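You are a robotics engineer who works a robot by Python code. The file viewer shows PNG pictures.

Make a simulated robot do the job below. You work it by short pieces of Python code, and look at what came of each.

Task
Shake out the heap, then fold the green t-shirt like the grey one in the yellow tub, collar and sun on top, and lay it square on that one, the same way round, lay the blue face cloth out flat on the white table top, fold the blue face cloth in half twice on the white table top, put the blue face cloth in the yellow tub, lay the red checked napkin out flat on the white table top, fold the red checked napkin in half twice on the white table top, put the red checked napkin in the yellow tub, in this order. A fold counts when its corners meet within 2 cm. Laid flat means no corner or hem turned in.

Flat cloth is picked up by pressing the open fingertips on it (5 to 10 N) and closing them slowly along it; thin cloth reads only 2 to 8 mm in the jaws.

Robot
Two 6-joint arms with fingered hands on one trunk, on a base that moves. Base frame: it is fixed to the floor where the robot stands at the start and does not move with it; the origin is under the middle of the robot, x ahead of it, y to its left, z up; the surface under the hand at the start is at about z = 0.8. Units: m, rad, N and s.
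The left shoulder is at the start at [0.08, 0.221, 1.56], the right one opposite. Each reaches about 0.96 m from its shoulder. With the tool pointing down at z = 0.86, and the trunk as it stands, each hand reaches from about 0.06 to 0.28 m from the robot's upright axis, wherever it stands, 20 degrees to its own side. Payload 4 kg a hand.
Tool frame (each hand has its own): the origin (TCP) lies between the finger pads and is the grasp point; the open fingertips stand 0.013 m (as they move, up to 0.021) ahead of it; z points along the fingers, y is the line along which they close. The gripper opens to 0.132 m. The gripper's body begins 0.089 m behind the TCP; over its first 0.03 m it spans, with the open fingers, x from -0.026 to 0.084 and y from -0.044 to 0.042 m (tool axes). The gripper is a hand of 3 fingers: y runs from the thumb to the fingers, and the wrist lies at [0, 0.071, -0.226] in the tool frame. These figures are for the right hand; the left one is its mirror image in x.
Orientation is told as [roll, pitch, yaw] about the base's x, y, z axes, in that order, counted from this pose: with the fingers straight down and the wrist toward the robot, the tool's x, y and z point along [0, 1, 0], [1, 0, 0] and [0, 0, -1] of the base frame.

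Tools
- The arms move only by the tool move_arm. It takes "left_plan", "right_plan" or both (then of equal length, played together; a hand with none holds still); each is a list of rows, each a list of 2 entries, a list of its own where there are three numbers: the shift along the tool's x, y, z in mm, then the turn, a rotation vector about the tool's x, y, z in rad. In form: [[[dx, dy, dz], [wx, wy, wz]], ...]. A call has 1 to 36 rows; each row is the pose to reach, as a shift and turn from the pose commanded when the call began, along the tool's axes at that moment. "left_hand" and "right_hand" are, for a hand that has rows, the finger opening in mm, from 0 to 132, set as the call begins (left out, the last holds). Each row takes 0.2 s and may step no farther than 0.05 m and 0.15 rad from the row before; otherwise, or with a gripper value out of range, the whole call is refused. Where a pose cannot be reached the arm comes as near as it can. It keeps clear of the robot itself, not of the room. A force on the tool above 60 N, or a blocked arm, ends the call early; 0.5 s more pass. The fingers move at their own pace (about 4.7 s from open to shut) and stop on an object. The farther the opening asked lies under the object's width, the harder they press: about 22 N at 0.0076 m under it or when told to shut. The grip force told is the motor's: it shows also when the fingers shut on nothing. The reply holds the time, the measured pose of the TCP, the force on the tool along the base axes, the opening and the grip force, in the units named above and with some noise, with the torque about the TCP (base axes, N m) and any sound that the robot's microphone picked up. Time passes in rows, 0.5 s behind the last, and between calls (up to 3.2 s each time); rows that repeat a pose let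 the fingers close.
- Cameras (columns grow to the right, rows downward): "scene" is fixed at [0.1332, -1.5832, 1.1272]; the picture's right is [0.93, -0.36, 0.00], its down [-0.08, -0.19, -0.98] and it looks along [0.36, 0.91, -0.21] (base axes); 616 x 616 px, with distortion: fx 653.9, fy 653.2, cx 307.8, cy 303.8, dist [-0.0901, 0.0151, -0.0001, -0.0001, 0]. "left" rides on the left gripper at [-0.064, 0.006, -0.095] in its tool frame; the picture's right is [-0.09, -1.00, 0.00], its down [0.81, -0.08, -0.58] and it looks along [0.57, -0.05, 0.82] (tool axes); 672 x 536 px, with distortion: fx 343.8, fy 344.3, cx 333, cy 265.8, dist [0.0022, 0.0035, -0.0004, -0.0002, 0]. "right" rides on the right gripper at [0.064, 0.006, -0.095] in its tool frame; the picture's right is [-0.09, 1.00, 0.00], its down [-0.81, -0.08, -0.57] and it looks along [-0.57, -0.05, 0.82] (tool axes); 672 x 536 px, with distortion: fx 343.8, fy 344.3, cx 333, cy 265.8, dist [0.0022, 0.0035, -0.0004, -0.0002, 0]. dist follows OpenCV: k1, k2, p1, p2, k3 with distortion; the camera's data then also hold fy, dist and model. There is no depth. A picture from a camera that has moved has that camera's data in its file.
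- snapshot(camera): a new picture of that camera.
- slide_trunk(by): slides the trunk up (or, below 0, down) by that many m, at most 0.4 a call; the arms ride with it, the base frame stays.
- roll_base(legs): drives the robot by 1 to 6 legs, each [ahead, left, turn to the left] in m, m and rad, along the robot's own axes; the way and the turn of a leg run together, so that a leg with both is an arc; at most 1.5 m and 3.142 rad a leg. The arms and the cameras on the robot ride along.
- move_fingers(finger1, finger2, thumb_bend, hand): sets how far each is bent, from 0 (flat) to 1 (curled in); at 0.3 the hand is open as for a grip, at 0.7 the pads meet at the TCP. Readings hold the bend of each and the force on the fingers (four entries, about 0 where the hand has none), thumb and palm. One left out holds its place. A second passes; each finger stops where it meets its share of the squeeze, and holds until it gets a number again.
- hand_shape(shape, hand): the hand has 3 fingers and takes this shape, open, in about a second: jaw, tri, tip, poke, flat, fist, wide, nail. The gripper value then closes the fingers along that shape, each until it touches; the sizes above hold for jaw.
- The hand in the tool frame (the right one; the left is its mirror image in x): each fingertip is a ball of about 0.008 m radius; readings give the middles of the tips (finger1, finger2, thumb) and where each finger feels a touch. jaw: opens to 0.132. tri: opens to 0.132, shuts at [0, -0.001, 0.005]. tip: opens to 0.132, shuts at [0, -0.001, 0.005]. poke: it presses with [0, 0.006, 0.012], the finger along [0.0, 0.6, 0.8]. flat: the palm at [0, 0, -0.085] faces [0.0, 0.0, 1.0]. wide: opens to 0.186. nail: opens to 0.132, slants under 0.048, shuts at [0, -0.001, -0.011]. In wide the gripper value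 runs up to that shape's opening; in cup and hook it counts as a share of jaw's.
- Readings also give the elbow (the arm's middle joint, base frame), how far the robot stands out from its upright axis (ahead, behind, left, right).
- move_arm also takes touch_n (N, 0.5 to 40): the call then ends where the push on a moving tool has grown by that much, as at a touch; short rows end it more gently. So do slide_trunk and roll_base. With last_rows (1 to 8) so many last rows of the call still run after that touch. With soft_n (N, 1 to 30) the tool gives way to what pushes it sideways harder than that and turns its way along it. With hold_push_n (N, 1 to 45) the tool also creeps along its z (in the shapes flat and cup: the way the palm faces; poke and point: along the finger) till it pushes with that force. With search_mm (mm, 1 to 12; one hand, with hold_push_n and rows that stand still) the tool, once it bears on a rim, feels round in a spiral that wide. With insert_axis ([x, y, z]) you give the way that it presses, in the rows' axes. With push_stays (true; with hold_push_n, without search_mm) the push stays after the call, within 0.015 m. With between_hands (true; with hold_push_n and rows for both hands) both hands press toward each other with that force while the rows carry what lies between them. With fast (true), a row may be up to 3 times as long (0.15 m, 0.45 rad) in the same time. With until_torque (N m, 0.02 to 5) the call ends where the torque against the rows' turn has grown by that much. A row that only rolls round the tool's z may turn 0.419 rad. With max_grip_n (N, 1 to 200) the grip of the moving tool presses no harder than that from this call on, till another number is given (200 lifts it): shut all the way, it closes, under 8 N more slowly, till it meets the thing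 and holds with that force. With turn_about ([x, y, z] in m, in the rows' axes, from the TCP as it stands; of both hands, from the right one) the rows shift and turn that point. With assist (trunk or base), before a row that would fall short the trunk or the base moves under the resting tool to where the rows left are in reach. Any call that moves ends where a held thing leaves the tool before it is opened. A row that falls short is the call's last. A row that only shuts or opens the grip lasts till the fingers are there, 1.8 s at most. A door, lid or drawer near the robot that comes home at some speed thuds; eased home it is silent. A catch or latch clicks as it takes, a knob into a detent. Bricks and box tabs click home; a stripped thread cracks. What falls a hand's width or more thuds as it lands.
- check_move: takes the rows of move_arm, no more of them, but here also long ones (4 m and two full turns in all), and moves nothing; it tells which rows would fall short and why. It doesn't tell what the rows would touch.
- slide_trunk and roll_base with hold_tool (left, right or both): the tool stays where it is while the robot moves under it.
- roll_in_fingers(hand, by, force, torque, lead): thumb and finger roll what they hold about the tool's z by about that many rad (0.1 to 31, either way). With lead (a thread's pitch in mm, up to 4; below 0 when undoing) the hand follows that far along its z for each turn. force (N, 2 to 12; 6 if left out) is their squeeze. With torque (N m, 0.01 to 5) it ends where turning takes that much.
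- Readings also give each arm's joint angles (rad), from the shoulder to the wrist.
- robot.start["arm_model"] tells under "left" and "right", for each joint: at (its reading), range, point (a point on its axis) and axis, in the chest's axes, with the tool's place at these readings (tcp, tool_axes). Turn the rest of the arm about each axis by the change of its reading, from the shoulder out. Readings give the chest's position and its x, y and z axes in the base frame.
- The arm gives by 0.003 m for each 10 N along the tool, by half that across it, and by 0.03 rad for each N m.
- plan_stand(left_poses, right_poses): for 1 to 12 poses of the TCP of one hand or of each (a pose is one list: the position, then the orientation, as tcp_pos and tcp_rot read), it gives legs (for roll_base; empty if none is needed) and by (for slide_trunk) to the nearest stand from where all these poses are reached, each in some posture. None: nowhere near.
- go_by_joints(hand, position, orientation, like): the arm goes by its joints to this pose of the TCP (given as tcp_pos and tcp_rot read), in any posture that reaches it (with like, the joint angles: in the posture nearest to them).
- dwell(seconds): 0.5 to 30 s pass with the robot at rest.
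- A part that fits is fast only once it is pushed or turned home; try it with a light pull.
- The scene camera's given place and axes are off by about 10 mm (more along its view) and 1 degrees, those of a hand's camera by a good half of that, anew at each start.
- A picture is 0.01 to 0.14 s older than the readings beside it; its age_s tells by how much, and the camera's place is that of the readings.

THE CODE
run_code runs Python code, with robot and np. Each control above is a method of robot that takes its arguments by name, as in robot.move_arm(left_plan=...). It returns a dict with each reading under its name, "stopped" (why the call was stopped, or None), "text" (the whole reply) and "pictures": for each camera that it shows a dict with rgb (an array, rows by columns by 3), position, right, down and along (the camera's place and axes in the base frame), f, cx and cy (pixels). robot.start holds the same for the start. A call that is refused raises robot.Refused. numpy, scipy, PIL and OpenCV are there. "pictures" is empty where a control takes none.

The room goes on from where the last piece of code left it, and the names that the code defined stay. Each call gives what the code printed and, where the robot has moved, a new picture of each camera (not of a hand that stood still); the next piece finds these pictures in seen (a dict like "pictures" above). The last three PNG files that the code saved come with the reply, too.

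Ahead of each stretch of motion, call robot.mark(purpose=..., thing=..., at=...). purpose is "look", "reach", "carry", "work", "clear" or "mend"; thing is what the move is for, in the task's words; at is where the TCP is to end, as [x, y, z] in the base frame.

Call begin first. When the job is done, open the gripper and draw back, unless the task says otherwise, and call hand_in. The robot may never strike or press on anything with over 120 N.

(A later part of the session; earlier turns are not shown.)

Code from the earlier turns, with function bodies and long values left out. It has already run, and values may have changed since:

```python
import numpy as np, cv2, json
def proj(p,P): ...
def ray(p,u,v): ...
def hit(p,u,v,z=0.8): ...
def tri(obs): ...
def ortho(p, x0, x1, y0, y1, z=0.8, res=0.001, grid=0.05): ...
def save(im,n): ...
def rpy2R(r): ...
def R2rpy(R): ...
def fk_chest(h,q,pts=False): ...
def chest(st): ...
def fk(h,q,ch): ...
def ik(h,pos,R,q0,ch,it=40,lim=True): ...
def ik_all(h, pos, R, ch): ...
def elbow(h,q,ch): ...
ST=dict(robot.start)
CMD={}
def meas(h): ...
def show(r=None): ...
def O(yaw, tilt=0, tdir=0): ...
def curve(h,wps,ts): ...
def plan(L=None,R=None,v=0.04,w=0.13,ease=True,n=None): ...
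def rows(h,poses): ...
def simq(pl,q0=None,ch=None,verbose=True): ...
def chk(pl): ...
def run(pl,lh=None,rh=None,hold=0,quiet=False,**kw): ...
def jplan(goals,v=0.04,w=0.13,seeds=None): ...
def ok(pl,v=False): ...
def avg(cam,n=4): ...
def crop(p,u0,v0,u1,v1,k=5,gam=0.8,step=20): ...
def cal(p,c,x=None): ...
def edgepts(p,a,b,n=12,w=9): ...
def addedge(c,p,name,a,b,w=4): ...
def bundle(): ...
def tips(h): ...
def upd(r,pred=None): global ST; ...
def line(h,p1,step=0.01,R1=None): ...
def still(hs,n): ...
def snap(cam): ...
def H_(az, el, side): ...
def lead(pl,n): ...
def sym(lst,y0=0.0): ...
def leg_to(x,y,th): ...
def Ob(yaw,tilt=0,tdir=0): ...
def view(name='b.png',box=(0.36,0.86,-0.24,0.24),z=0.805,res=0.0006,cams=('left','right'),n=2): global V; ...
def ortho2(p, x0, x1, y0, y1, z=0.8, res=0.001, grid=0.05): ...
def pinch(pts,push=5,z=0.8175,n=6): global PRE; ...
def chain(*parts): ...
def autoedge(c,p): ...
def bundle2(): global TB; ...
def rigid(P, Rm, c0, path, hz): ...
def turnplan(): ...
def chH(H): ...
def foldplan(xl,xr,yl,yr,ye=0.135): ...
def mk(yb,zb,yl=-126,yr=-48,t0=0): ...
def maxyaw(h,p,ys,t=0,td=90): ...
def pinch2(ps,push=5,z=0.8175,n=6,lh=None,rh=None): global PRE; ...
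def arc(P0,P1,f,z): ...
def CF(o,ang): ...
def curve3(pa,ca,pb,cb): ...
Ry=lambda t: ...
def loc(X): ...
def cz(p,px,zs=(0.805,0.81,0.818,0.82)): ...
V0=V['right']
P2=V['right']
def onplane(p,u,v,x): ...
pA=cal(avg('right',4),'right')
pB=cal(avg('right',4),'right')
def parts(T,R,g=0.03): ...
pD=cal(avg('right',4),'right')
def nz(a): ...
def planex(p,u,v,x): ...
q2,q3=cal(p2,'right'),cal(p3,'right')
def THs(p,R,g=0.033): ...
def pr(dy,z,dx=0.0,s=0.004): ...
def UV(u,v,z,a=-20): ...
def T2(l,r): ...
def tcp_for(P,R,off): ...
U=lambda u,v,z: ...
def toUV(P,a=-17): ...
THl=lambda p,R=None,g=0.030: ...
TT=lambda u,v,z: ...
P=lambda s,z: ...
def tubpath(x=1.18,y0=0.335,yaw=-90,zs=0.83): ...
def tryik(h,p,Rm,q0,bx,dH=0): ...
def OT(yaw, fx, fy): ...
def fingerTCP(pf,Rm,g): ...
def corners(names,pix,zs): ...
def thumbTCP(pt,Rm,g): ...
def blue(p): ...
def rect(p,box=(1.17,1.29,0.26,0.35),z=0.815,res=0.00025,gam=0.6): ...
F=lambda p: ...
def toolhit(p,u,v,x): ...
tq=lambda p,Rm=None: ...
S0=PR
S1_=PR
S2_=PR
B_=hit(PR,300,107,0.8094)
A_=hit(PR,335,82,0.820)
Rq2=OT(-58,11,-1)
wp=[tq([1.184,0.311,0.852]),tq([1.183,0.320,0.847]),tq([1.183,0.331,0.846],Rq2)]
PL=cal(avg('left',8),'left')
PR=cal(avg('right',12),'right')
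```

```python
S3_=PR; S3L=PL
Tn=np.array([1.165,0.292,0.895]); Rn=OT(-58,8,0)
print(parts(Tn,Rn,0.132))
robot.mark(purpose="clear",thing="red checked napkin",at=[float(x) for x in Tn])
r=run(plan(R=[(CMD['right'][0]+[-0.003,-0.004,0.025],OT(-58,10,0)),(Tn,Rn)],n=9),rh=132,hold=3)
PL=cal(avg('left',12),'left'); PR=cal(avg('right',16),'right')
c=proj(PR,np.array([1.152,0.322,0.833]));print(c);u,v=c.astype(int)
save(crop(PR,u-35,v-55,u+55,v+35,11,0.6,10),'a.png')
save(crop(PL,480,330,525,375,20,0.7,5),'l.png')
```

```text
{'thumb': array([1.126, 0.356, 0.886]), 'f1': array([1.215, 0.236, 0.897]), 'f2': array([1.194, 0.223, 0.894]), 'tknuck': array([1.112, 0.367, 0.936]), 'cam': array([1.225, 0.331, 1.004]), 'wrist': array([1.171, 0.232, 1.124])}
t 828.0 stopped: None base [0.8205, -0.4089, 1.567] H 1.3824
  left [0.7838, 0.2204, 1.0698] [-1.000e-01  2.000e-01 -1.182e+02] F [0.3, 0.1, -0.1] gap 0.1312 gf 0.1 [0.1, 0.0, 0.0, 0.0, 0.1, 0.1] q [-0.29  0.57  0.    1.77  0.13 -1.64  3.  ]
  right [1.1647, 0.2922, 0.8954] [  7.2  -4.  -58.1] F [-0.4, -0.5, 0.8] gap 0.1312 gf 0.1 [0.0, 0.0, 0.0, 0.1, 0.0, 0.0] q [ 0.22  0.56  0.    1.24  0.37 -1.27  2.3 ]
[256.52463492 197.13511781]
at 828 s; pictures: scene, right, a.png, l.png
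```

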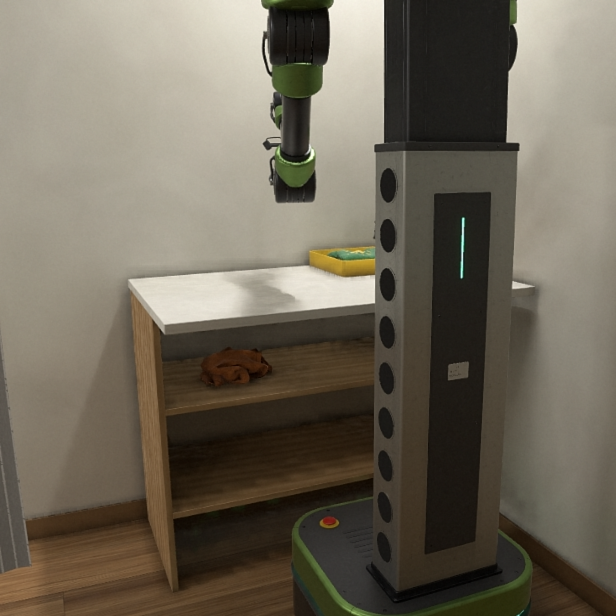

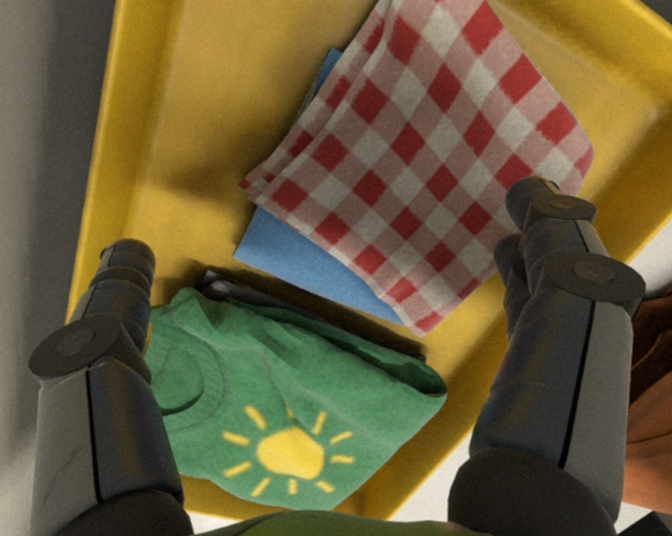

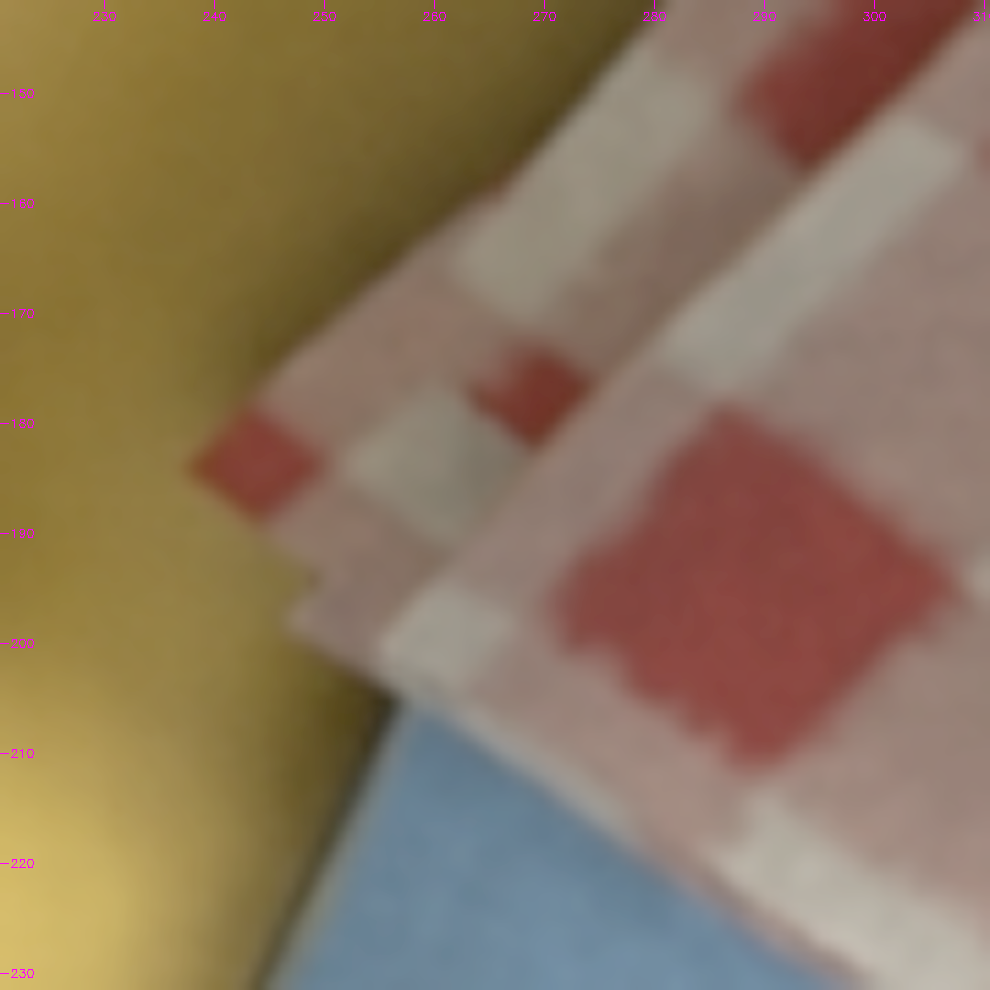

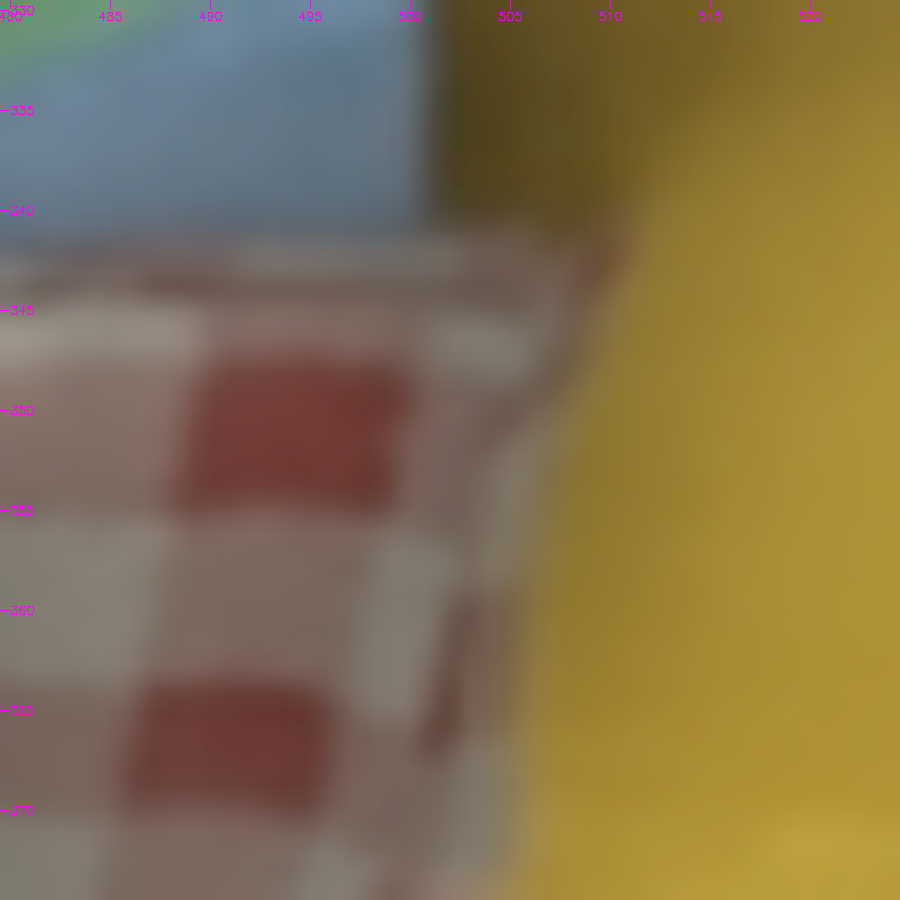

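```python
L1c=T2((506,341),(246,198.5))[0]; L2c=T2((511.3,340.8),(237,184))[0]; L4c_=T2((506,345),(254.5,201))[0]
print(T2((506,341),(246,198.5)),T2((511.3,340.8),(237,184)),T2((506,345),(254.5,201)))
L3c=hit(PR,255.5,171,0.833)
P4=dict(L1=L1c,L2=L2c,L3=L3c,L4=L4c_);print(P4)
import itertools
for a,b in itertools.combinations(P4,2):
    d=P4[a]-P4[b];print(a,b,round(1e3*np.linalg.norm(d[:2]),1),round(1e3*np.linalg.norm(d),1))
save(crop(PR,300,5,380,95,10,0.6,10),'a.png')
save(crop(S3_,340,95,430,185,10,0.6,10),'b.png')
```

```text
(array([1.1481, 0.3262, 0.8301]), np.float64(1.2)) (array([1.1527, 0.3333, 0.8282]), np.float64(0.8)) (array([1.1501, 0.3228, 0.8349]), np.float64(1.4))
{'L1': array([1.1481, 0.3262, 0.8301]), 'L2': array([1.1527, 0.3333, 0.8282]), 'L3': array([1.16432197, 0.32717552, 0.833     ]), 'L4': array([1.1501, 0.3228, 0.8349])}
L1 L2 8.5 8.7
L1 L3 16.3 16.5
L1 L4 3.9 6.2
L2 L3 13.1 14.0
L2 L4 10.8 12.7
L3 L4 14.9 15.0
at 828 s; pictures: a.png, b.png
```

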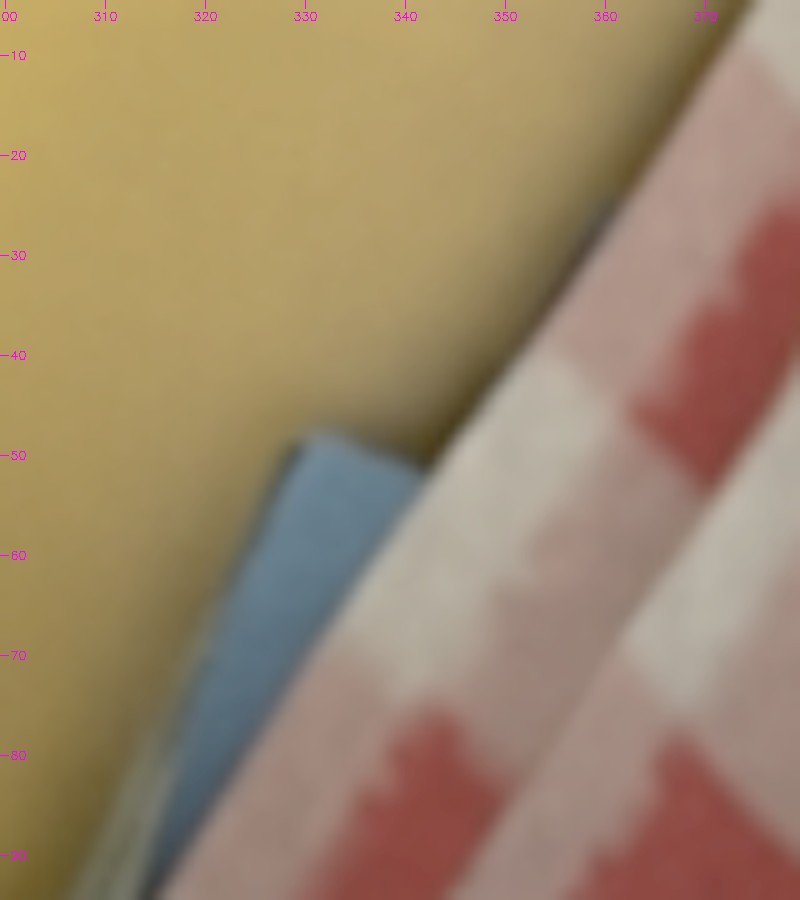

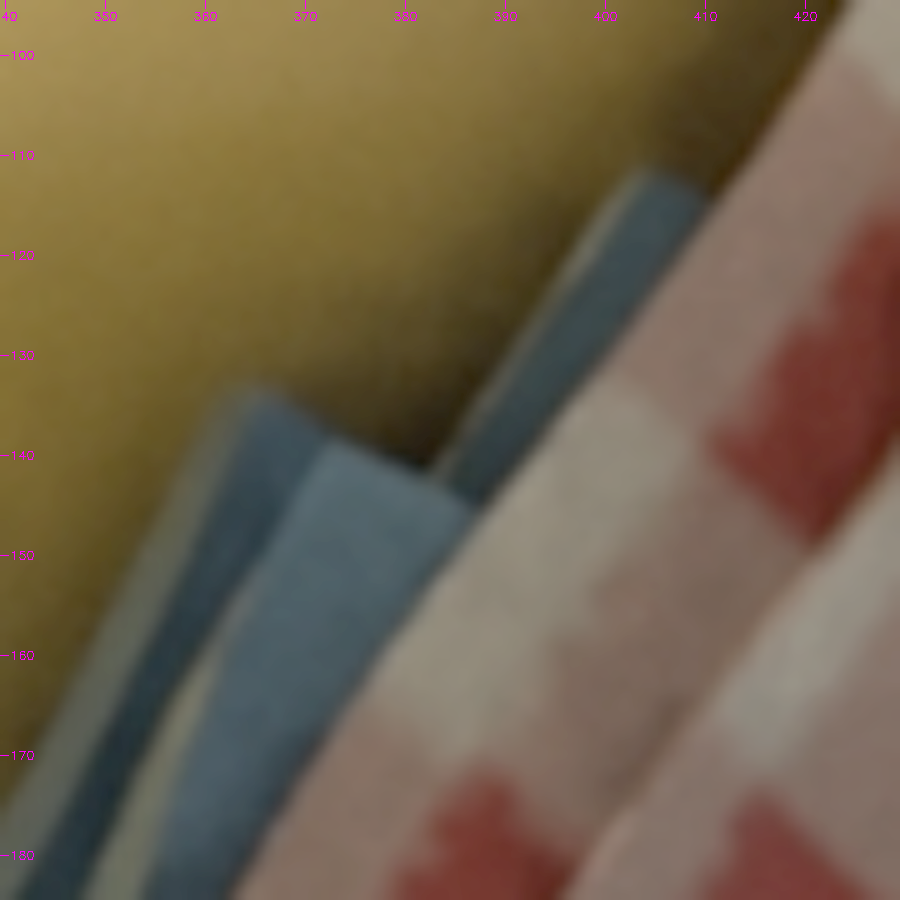

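```python
Cc,e=tri([(S3_,372.5,138),(PR,331,47),(S2_,302.5,111)]);print('C',Cc.round(4),np.round(np.linalg.norm(e),1))
Bc_=hit(S3_,364.5,132.5,0.8094);Ac,e=tri([(S3_,404,111),(S2_,335,82),(PR,360,25)]);print('B',Bc_.round(4),'A',Ac.round(4),np.round(np.linalg.norm(e),1))
for n,d in [('AB',Ac-Bc_),('AC',Ac-Cc),('BC',Bc_-Cc)]: print(n,round(1e3*np.linalg.norm(d[:2]),1),round(1e3*np.linalg.norm(d),1))
save(np.vstack([rect(p,box=(1.17,1.27,0.29,0.33),z=0.815,res=0.0001,gam=0.5)[:400,:1000] for p in (S0,S1_,S3_)]),'a.png')
save(np.vstack([rect(p,box=(1.17,1.27,0.27,0.32),z=0.815,res=0.0001,gam=0.6)[:500,:1000] for p in (pD,q3)]),'b.png')
```

```text
C [1.229  0.3162 0.8278] 2.8
B [1.2302 0.3164 0.8094] A [1.2438 0.3079 0.8198] 1.8
AB 16.1 19.1
AC 17.0 18.8
BC 1.2 18.5
at 828 s; pictures: a.png, b.png
```

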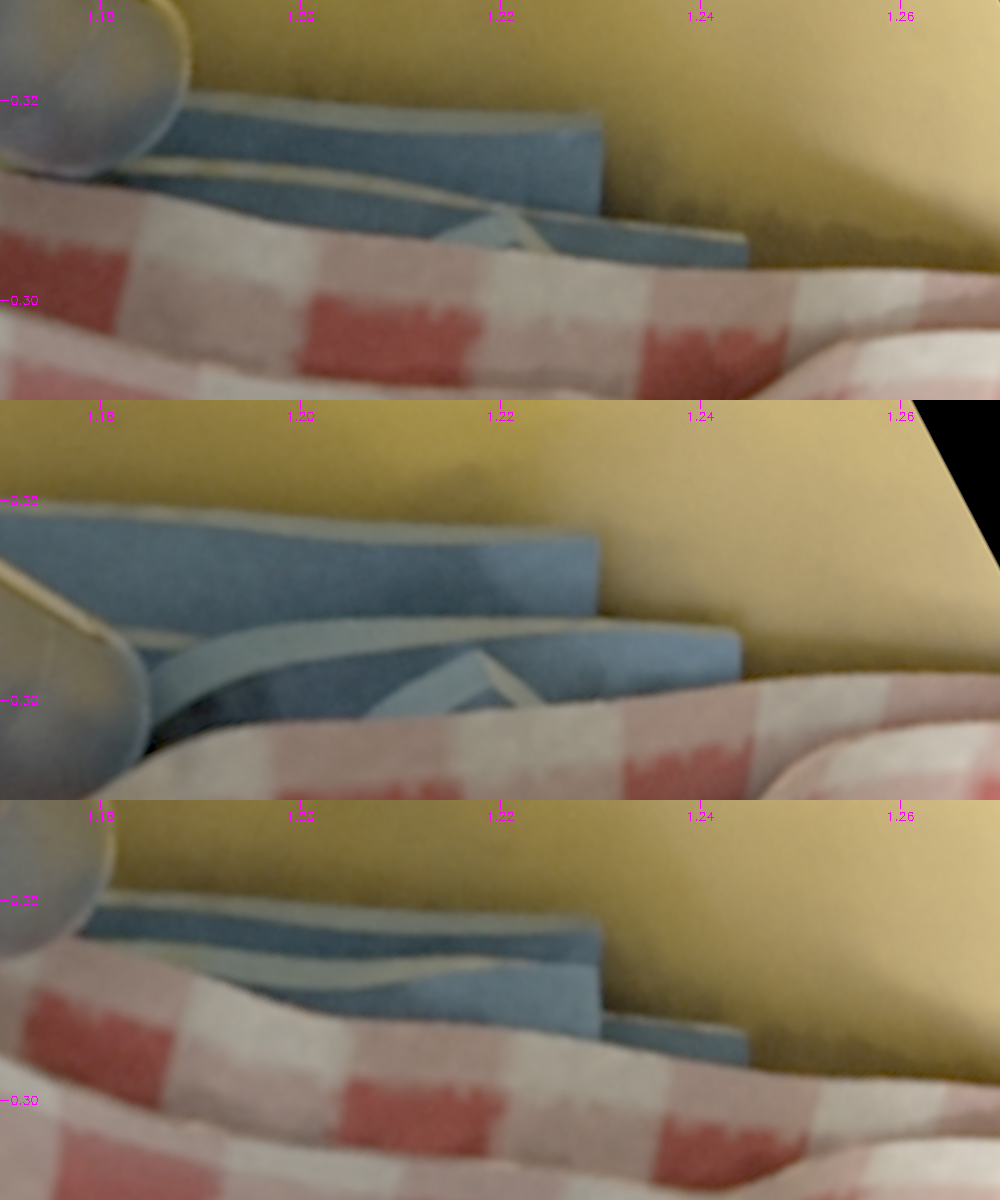

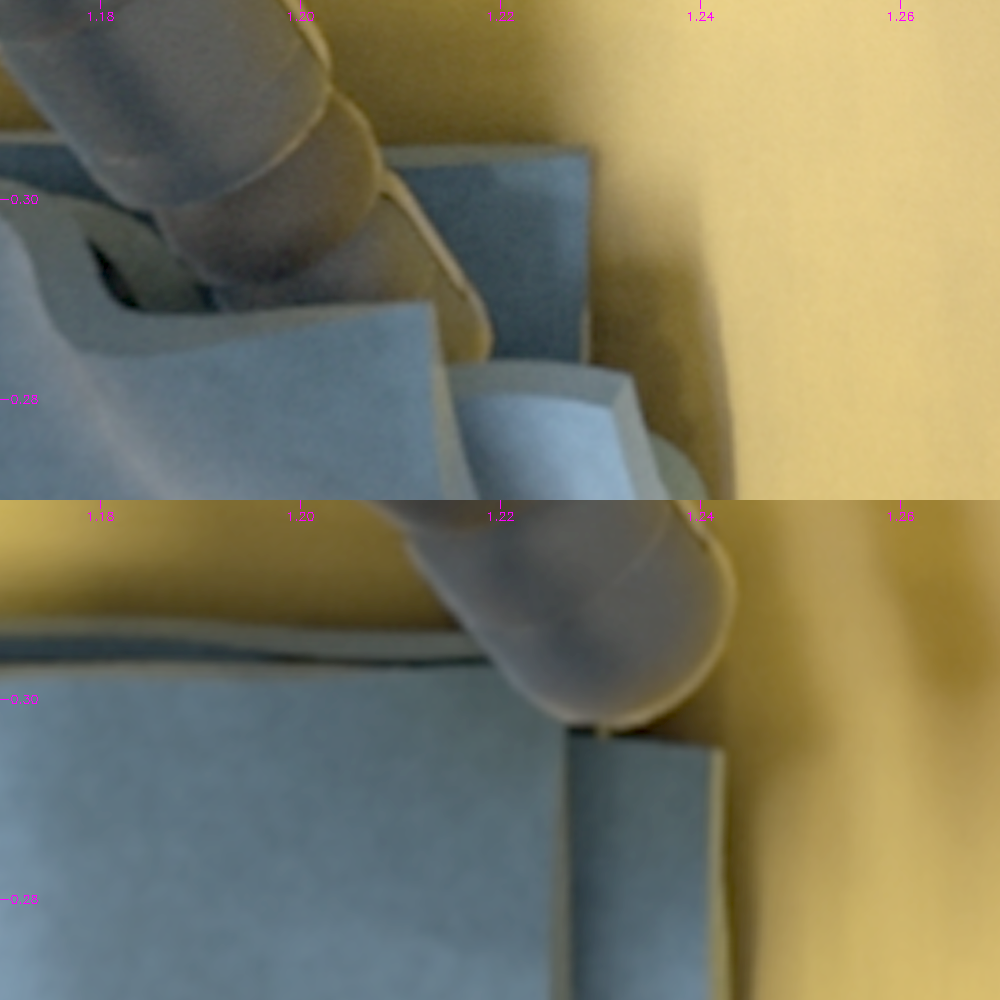

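```python
save(np.hstack([rect(p,box=(1.21,1.27,0.25,0.32),z=0.815,res=0.0001,gam=0.55)[:700,:600] for p in (pA,pB)]),'a.png')
save(np.hstack([rect(p,box=(1.21,1.27,0.18,0.32),z=0.815,res=0.00015,gam=0.55)[:930,:400] for p in (P2,q2,q3)]),'b.png')
save(np.hstack([rect(p,box=(1.17,1.27,0.22,0.32),z=0.815,res=0.00015,gam=0.55)[:660,:660] for p in (pD,V0)]),'c.png')
```

```text
at 828 s; pictures: a.png, b.png, c.png
```

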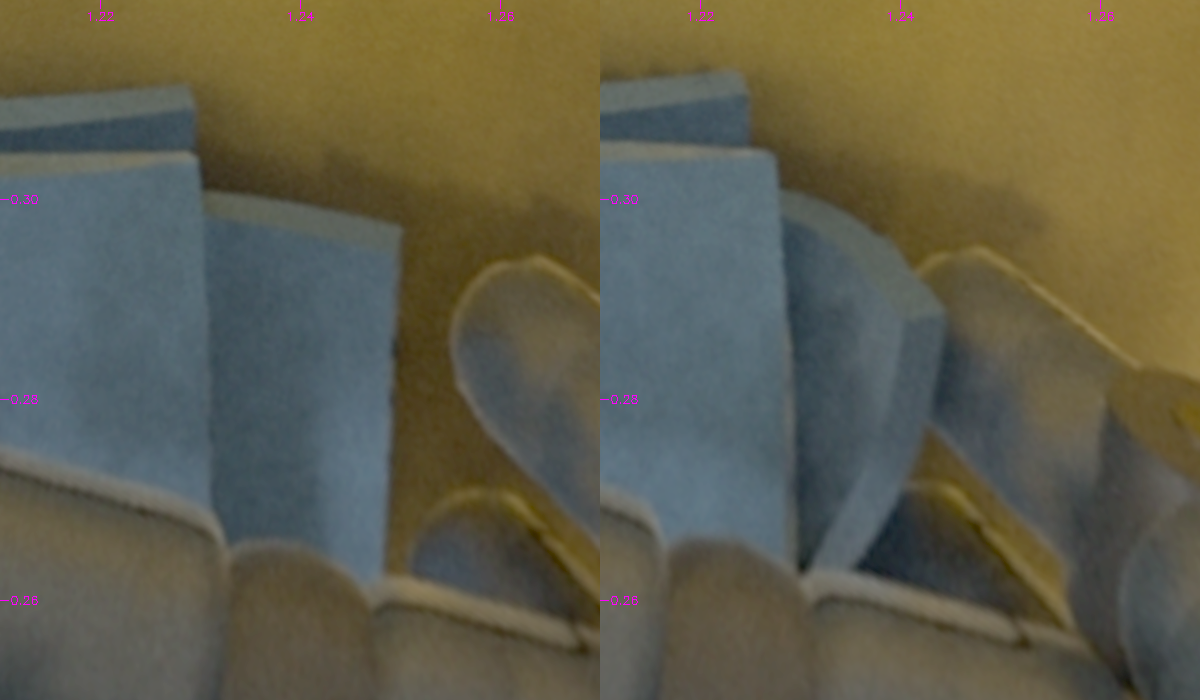

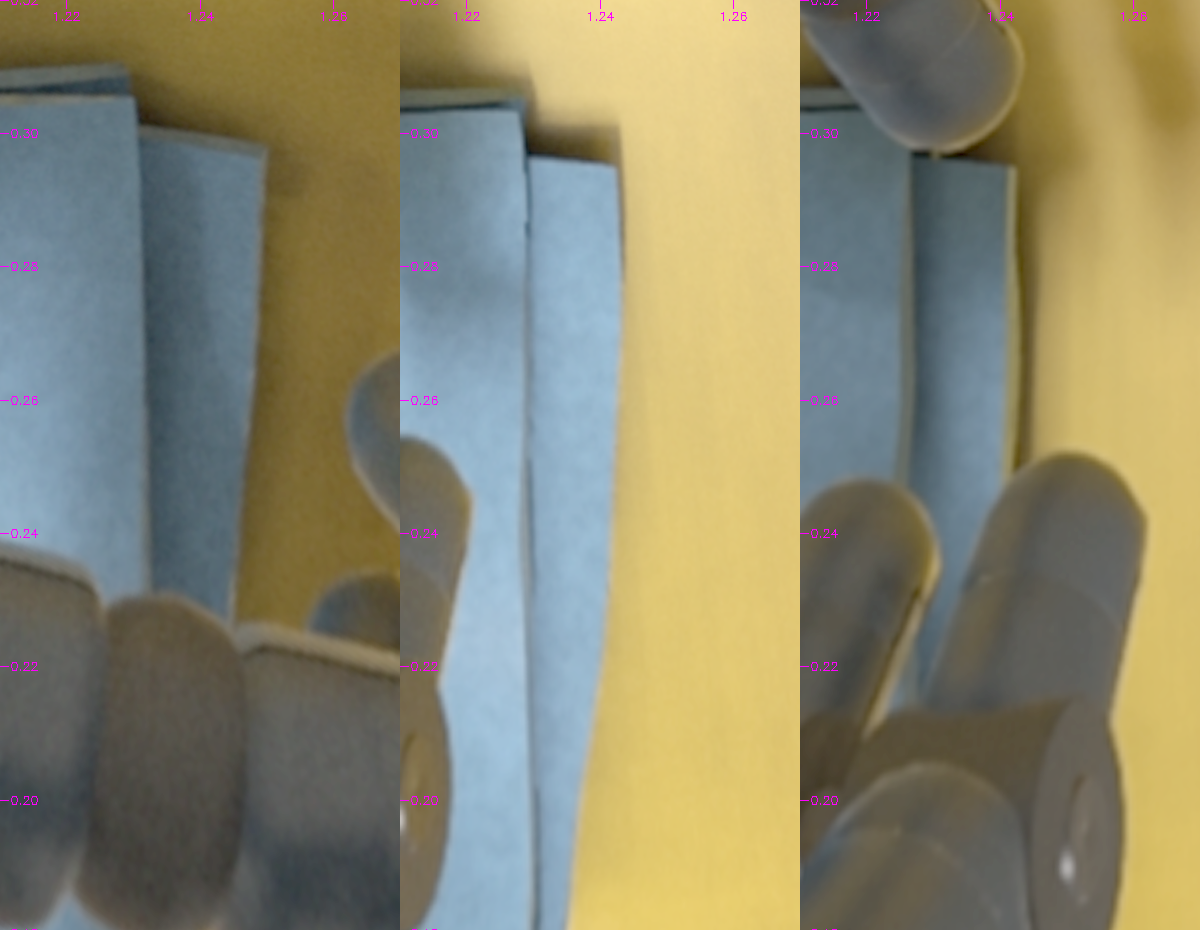

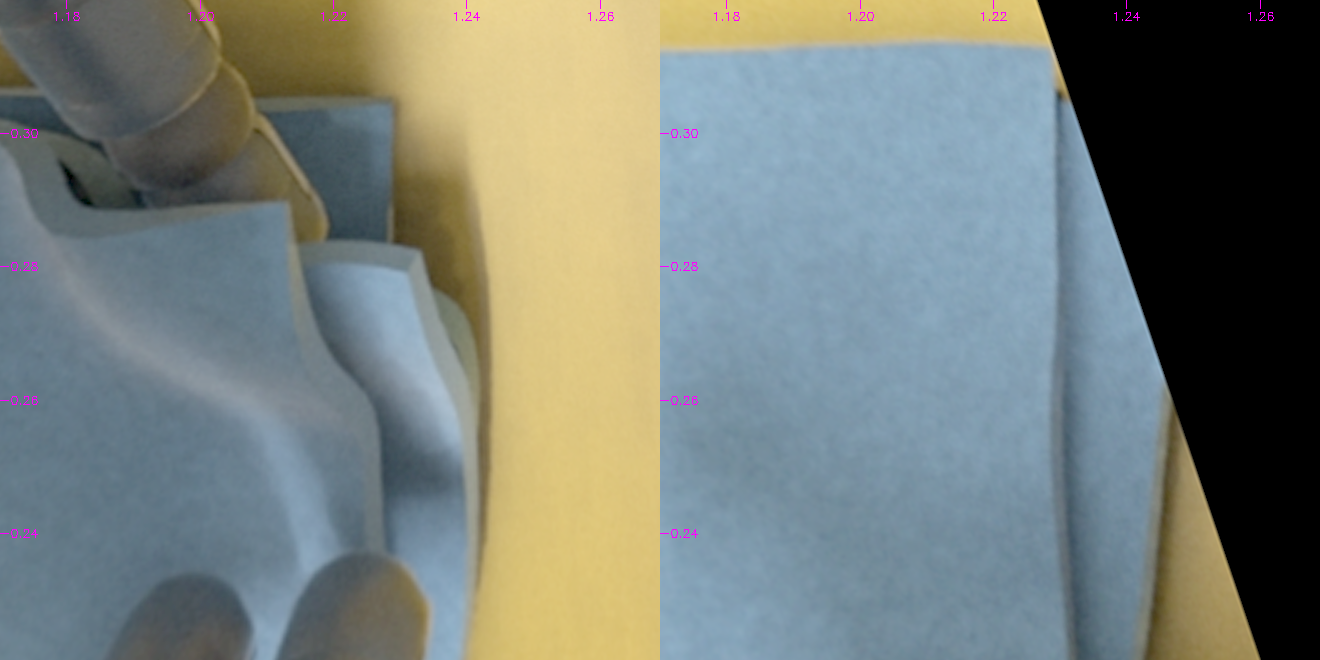

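```python
Rq=OT(-72,17,-6)
for p in ([1.227,0.329,0.824],[1.227,0.299,0.846]):
    T,_=tq(p)
    print({n:(T+Rq@np.array(v)).round(3).tolist() for n,v in [('knuck',[0,-0.04,-0.046]),('body2',[0.028,-0.046,-0.138]),('cam',[0.084,0.006,-0.10]),('eye',[0.064,0.006,-0.095]),('wrist',[0,0.071,-0.226]),('f1',[0.011,0.0996,-0.009]),('f2',[-0.012,0.0996,-0.009])]})
print(ok(plan(R=[tq([1.227,0.329,0.865]),tq([1.227,0.329,0.824])],v=0.015),True))
```

```text
{'knuck': [1.204, 0.36, 0.866], 'body2': [1.201, 0.384, 0.959], 'cam': [1.278, 0.35, 0.947], 'eye': [1.261, 0.343, 0.937], 'wrist': [1.183, 0.274, 1.058], 'f1': [1.264, 0.229, 0.86], 'f2': [1.243, 0.221, 0.854]}
{'knuck': [1.204, 0.33, 0.888], 'body2': [1.201, 0.354, 0.981], 'cam': [1.278, 0.32, 0.969], 'eye': [1.261, 0.313, 0.959], 'wrist': [1.183, 0.244, 1.08], 'f1': [1.264, 0.199, 0.882], 'f2': [1.243, 0.191, 0.876]}
right 10 rows err 0.0001 0.000 elbow z 1.09 jump 0.09 qmin [ 0.22  0.58  0.    0.66  0.09 -1.25  2.31] qmax [ 0.24  0.77  0.    1.19  0.35 -0.89  2.49]
True
at 828 s; pictures: scene
```

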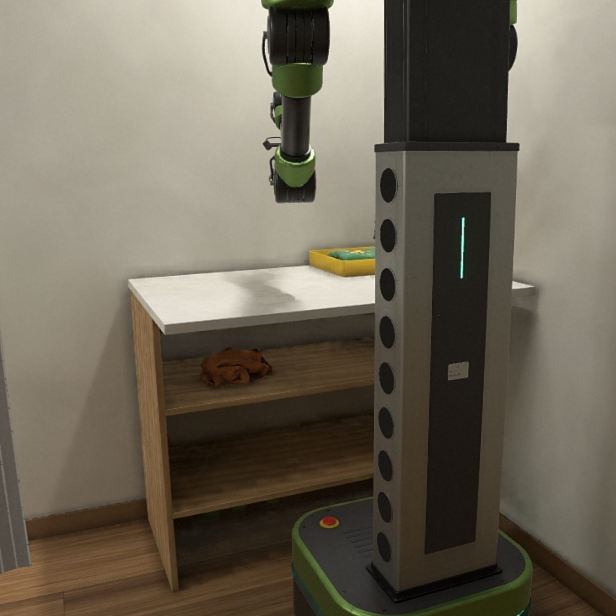

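```python
robot.mark(purpose="look",thing="blue face cloth",at=[float(x) for x in tq([1.227,0.301,0.844])[0]])
r=robot.move_fingers(finger1=0.02,finger2=0.02,thumb_bend=0.68,hand='right'); upd(r)
print(r['right_fingertips'])
r=run(plan(R=[tq([1.222,0.328,0.868]),tq([1.227,0.330,0.840]),tq([1.227,0.329,0.824])],v=0.016))
K0=cal(avg('right',10),'right')
r=run(plan(R=[tq([1.227,0.322,0.8245]),tq([1.227,0.316,0.8275]),tq([1.227,0.310,0.832]),tq([1.227,0.303,0.840])],v=0.006))
PL=cal(avg('left',6),'left'); PR=cal(avg('right',14),'right')
save(np.vstack([rect(p,box=(1.17,1.27,0.275,0.335),z=0.815,res=0.0001,gam=0.5)[:600,:1000] for p in (K0,PR)]),'a.png')
```

```text
[[0.0116, 0.1014, -0.0122], [-0.0114, 0.1009, -0.0119], [0.0003, -0.0154, 0.005]]
t 831.4 stopped: None base [0.8205, -0.4089, 1.567] H 1.3824
  left [0.7839, 0.2203, 1.0698] [-1.000e-01  2.000e-01 -1.182e+02] F [0.5, 0.1, -0.2] gap 0.1312 gf 0.1 [0.0, 0.0, 0.1, 0.0, 0.0, 0.1] q [-0.29  0.57  0.    1.77  0.13 -1.64  3.  ]
  right [1.2291, 0.318, 0.83] [ 14.2 -10.9 -73.5] F [-0.8, -0.9, 1.5] gap 0.101 gf 0.1 [0.1, 0.0, 0.1, 0.0, 0.0, 0.0] q [ 0.22  0.75  0.    0.72  0.1  -0.92  2.48]
t 833.2 stopped: None base [0.8205, -0.4089, 1.567] H 1.3824
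  left [0.7839, 0.2203, 1.0698] [-1.000e-01  2.000e-01 -1.182e+02] F [0.3, 0.1, 0.0] gap 0.1312 gf 0.1 [0.0, 0.0, 0.0, 0.0, 0.0, 0.0] q [-0.29  0.57  0.    1.77  0.13 -1.64  3.  ]
  right [1.2286, 0.2918, 0.8456] [ 14.2 -10.8 -73.5] F [-1.1, -0.9, 0.9] gap 0.101 gf 0.1 [0.0, 0.1, 0.0, 0.1, 0.0, 0.0] q [ 0.23  0.63  0.    0.98  0.1  -1.06  2.48]
at 833 s; pictures: scene, right, a.png
```

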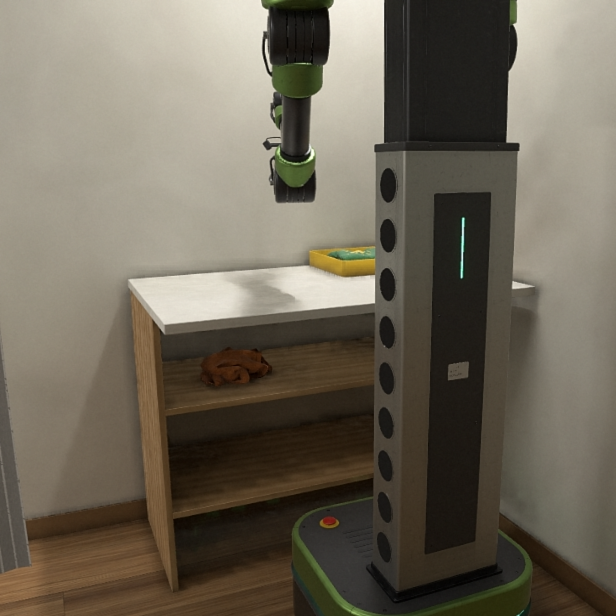

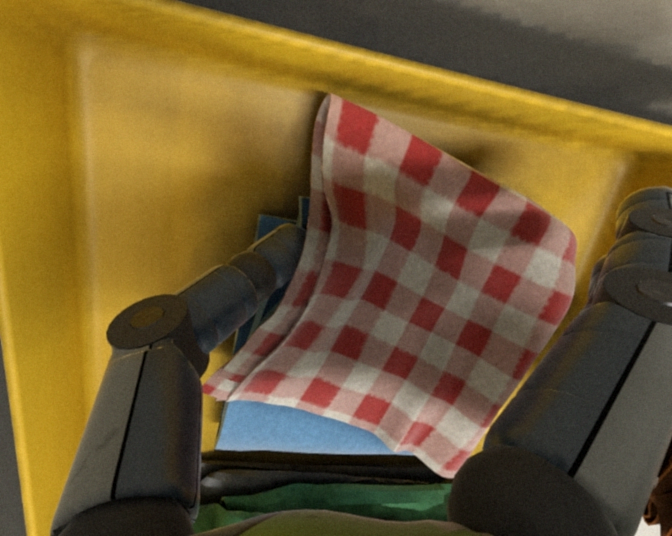

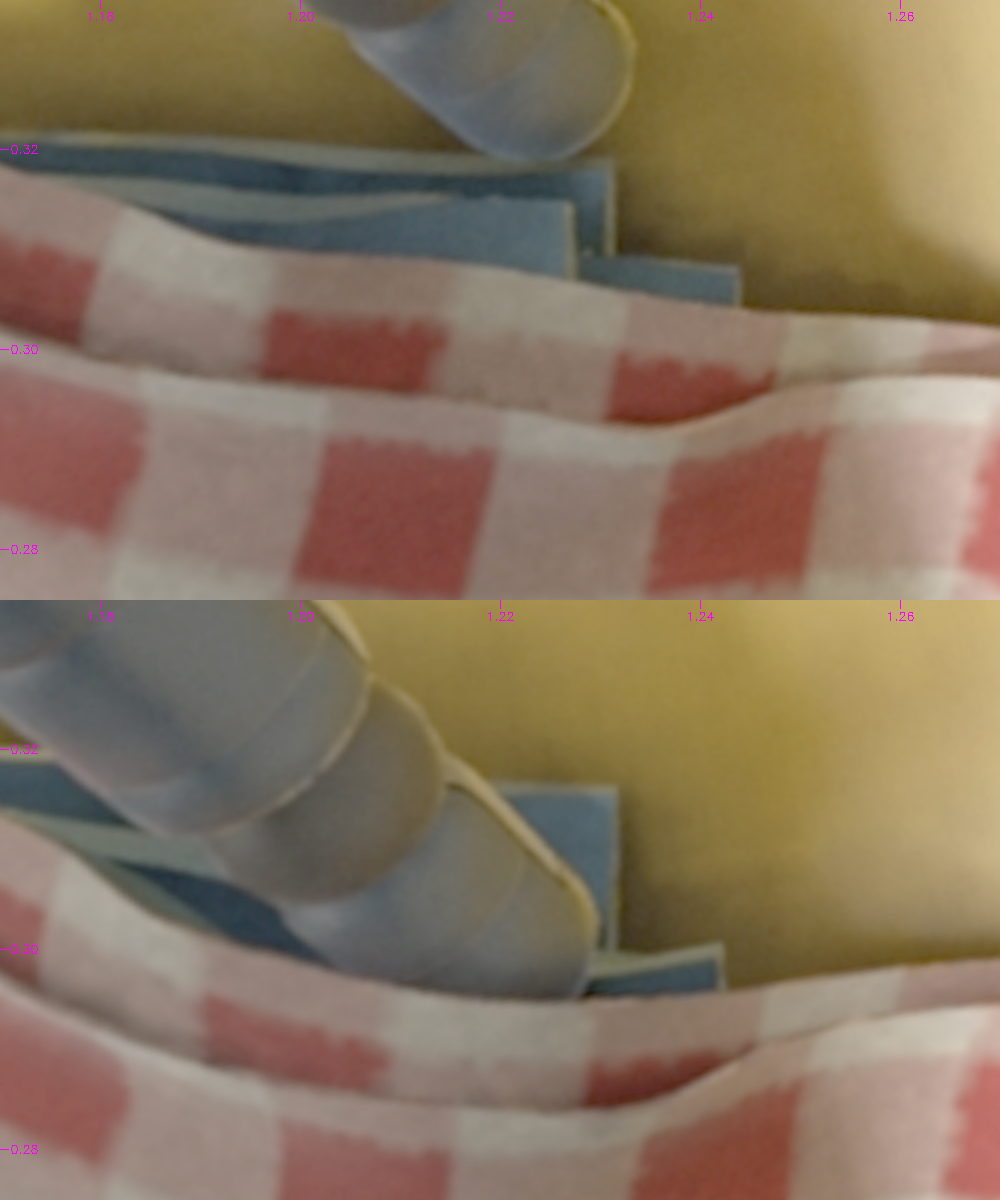

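```python
K1=PR
r=run(plan(R=[tq([1.227,0.297,0.847])],v=0.005))
PL=cal(avg('left',6),'left'); PR=cal(avg('right',14),'right')
save(np.vstack([rect(p,box=(1.19,1.26,0.275,0.325),z=0.815,res=0.00008,gam=0.5)[:620,:870] for p in (K1,PR)]),'a.png')
print(K1['position'],PR['position'])
```

```text
t 834.5 stopped: None base [0.8205, -0.4089, 1.567] H 1.3824
  left [0.7839, 0.2203, 1.0698] [-1.000e-01  2.000e-01 -1.182e+02] F [0.5, 0.3, -0.2] gap 0.1312 gf 0.0 [0.0, 0.0, 0.1, 0.0, 0.1, 0.0] q [-0.29  0.57  0.    1.77  0.13 -1.64  3.  ]
  right [1.2283, 0.2858, 0.8525] [ 14.6 -11.2 -73. ] F [-0.5, -0.8, 1.3] gap 0.101 gf 0.2 [0.0, 0.1, 0.0, 0.0, 0.1, 0.0] q [ 0.23  0.6   0.    1.04  0.09 -1.1   2.48]
[1.2615335  0.31485505 0.96510448] [1.26014906 0.30971782 0.97221483]
at 834 s; pictures: scene, right, a.png
```

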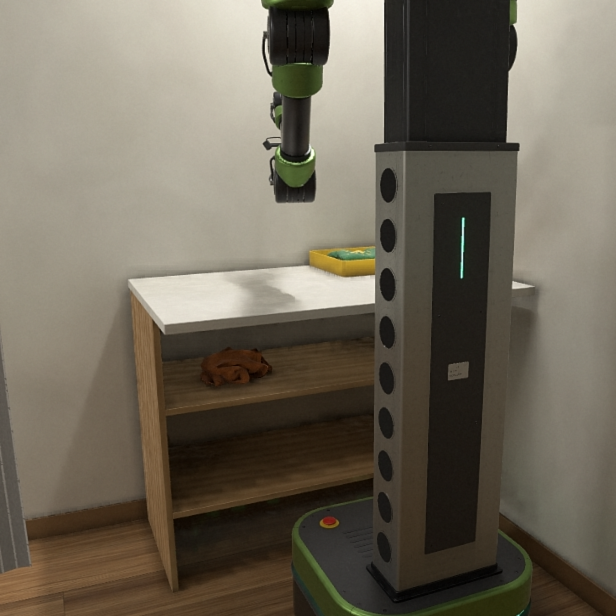

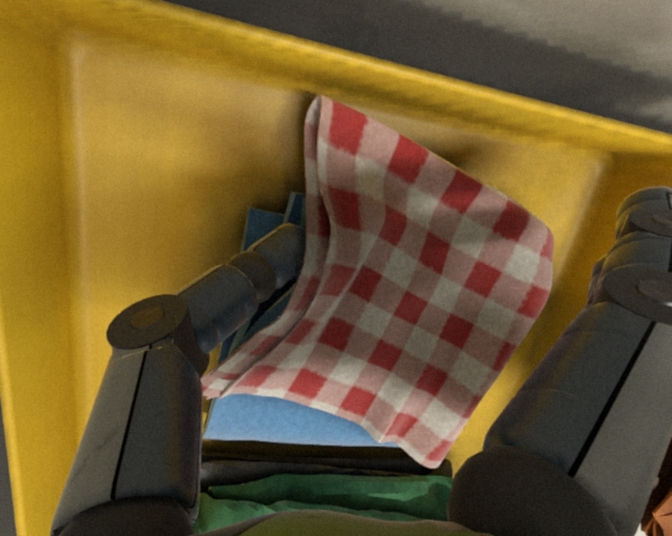

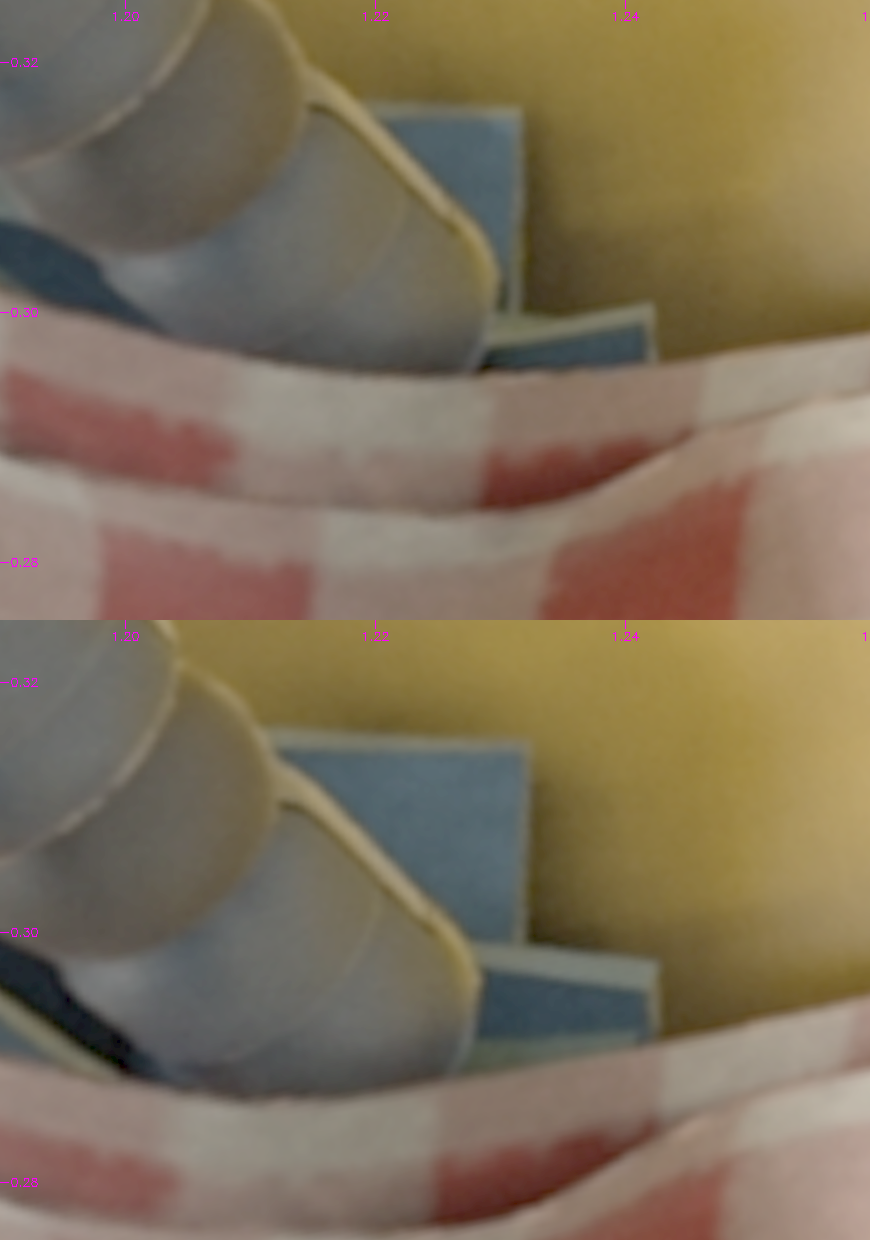

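```python
K2=PR
robot.mark(purpose="mend",thing="blue face cloth",at=[float(x) for x in tq([1.237,0.307,0.820])[0]])
T,_=tq([1.239,0.294,0.820]);print({n:(T+Rq@np.array(v)).round(3).tolist() for n,v in [('cam',[0.084,0.006,-0.10]),('f1',[0.0116,0.101,-0.012]),('f2',[-0.012,0.101,-0.012])]})
print((CMD['right'][0]+Rq@np.array(ST['right_fingertips'][2])).round(4),ST['right_fingertips'][2])
```

```text
{'cam': [1.29, 0.315, 0.943], 'f1': [1.276, 0.193, 0.859], 'f2': [1.255, 0.185, 0.853]}
[1.2257 0.2986 0.8453] [0.0, -0.0141, 0.0048]
at 834 s; pictures: none, as the robot has not moved
```

```python
TH=np.array([0.0,-0.0141,0.0048])
r=run(plan(R=[tq([1.233,0.295,0.838]),tq([1.238,0.2935,0.828]),tq([1.2385,0.2935,0.821])],v=0.006))
PL=cal(avg('left',6),'left'); PR=cal(avg('right',14),'right')
save(rect(PR,box=(1.16,1.28,0.25,0.335),z=0.815,res=0.00011,gam=0.5),'a.png')
```

```text
t 836.2 stopped: None base [0.8205, -0.4089, 1.567] H 1.3824
  left [0.7838, 0.2203, 1.0698] [-1.000e-01  2.000e-01 -1.182e+02] F [0.5, 0.1, 0.0] gap 0.1312 gf 0.2 [0.0, 0.0, 0.1, 0.0, 0.0, 0.0] q [-0.29  0.57  0.    1.77  0.13 -1.64  3.  ]
  right [1.2415, 0.281, 0.8291] [ 14.4 -10.5 -73.4] F [-0.6, -0.5, 1.9] gap 0.1008 gf 0.0 [0.0, 0.0, 0.1, 0.1, 0.0, 0.0] q [ 0.26  0.6   0.    0.98  0.11 -1.03  2.45]
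at 836 s; pictures: scene, right, a.png
```

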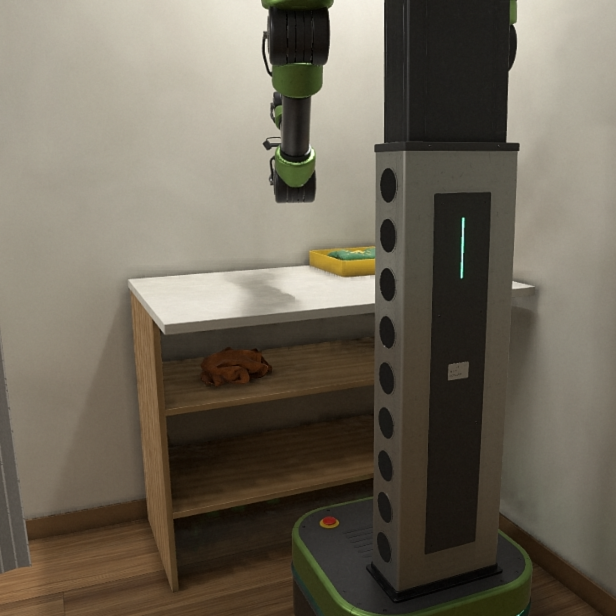

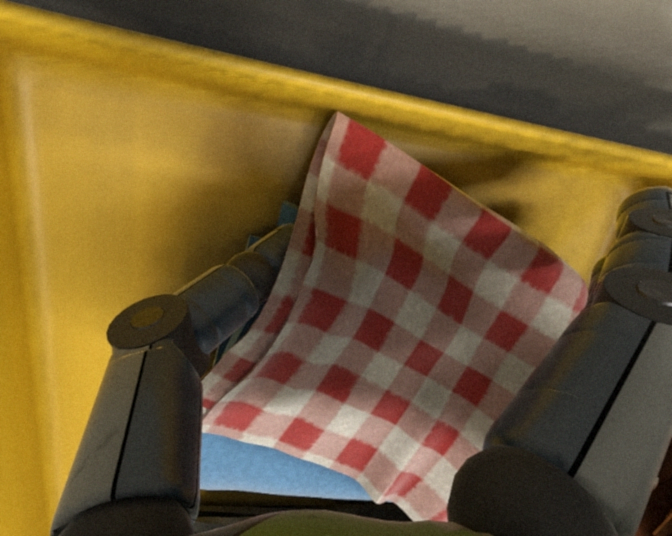

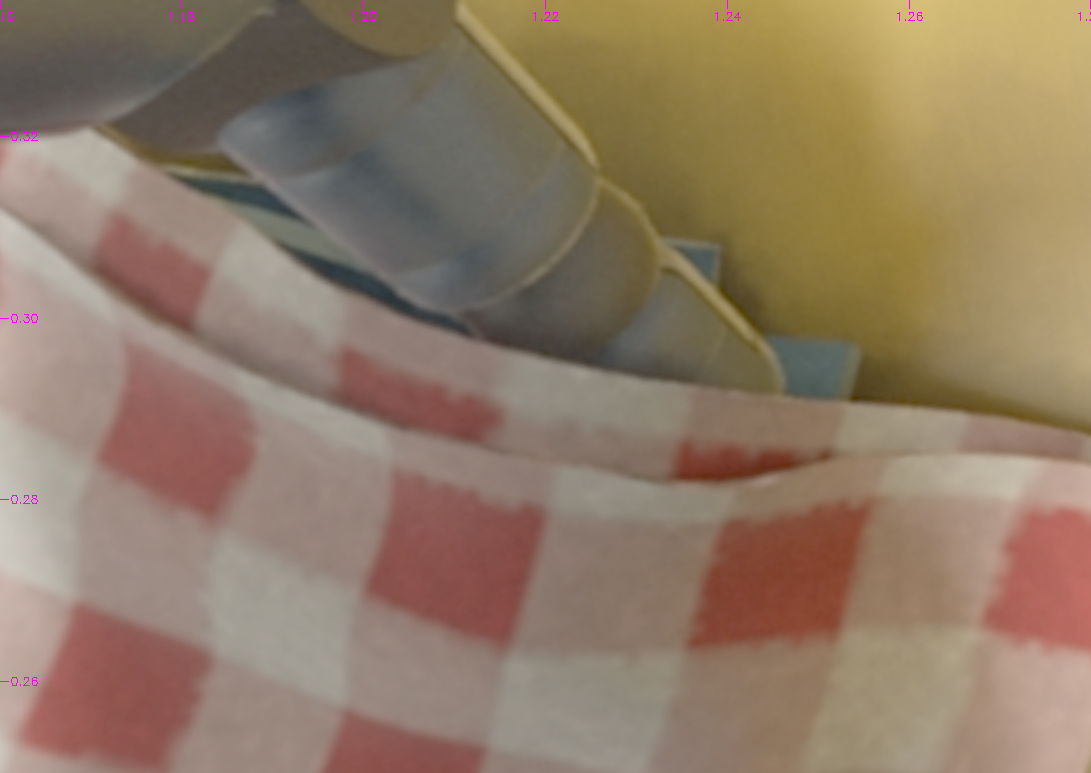

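```python
K3=PR
r=run(plan(R=[tq([1.2385,0.2935,0.8185]),tq([1.231,0.306,0.8185])],v=0.003))
PL=cal(avg('left',6),'left'); PR=cal(avg('right',14),'right')
save(rect(PR,box=(1.16,1.28,0.25,0.335),z=0.815,res=0.00011,gam=0.5),'a.png')
save(np.hstack([rect(p,box=(1.08,1.30,0.14,0.36),z=0.825,res=0.00035,gam=0.7) for p in (K3,PR)]),'b.png')
```

```text
t 838.1 stopped: None base [0.8205, -0.4089, 1.567] H 1.3824
  left [0.7838, 0.2201, 1.07] [-1.000e-01  3.000e-01 -1.182e+02] F [0.6, 0.3, 0.0] gap 0.1312 gf 0.0 [0.0, 0.0, 0.0, 0.0, 0.0, 0.0] q [-0.29  0.57  0.    1.77  0.13 -1.64  3.  ]
  right [1.2333, 0.2922, 0.8259] [ 14.8 -10.9 -73.5] F [-0.2, -1.3, 3.3] gap 0.0986 gf 0.2 [0.0, 0.1, 0.1, 0.0, 0.0, 0.1] q [ 0.24  0.64  0.    0.9   0.09 -0.99  2.47]
at 838 s; pictures: scene, right, a.png, b.png
```

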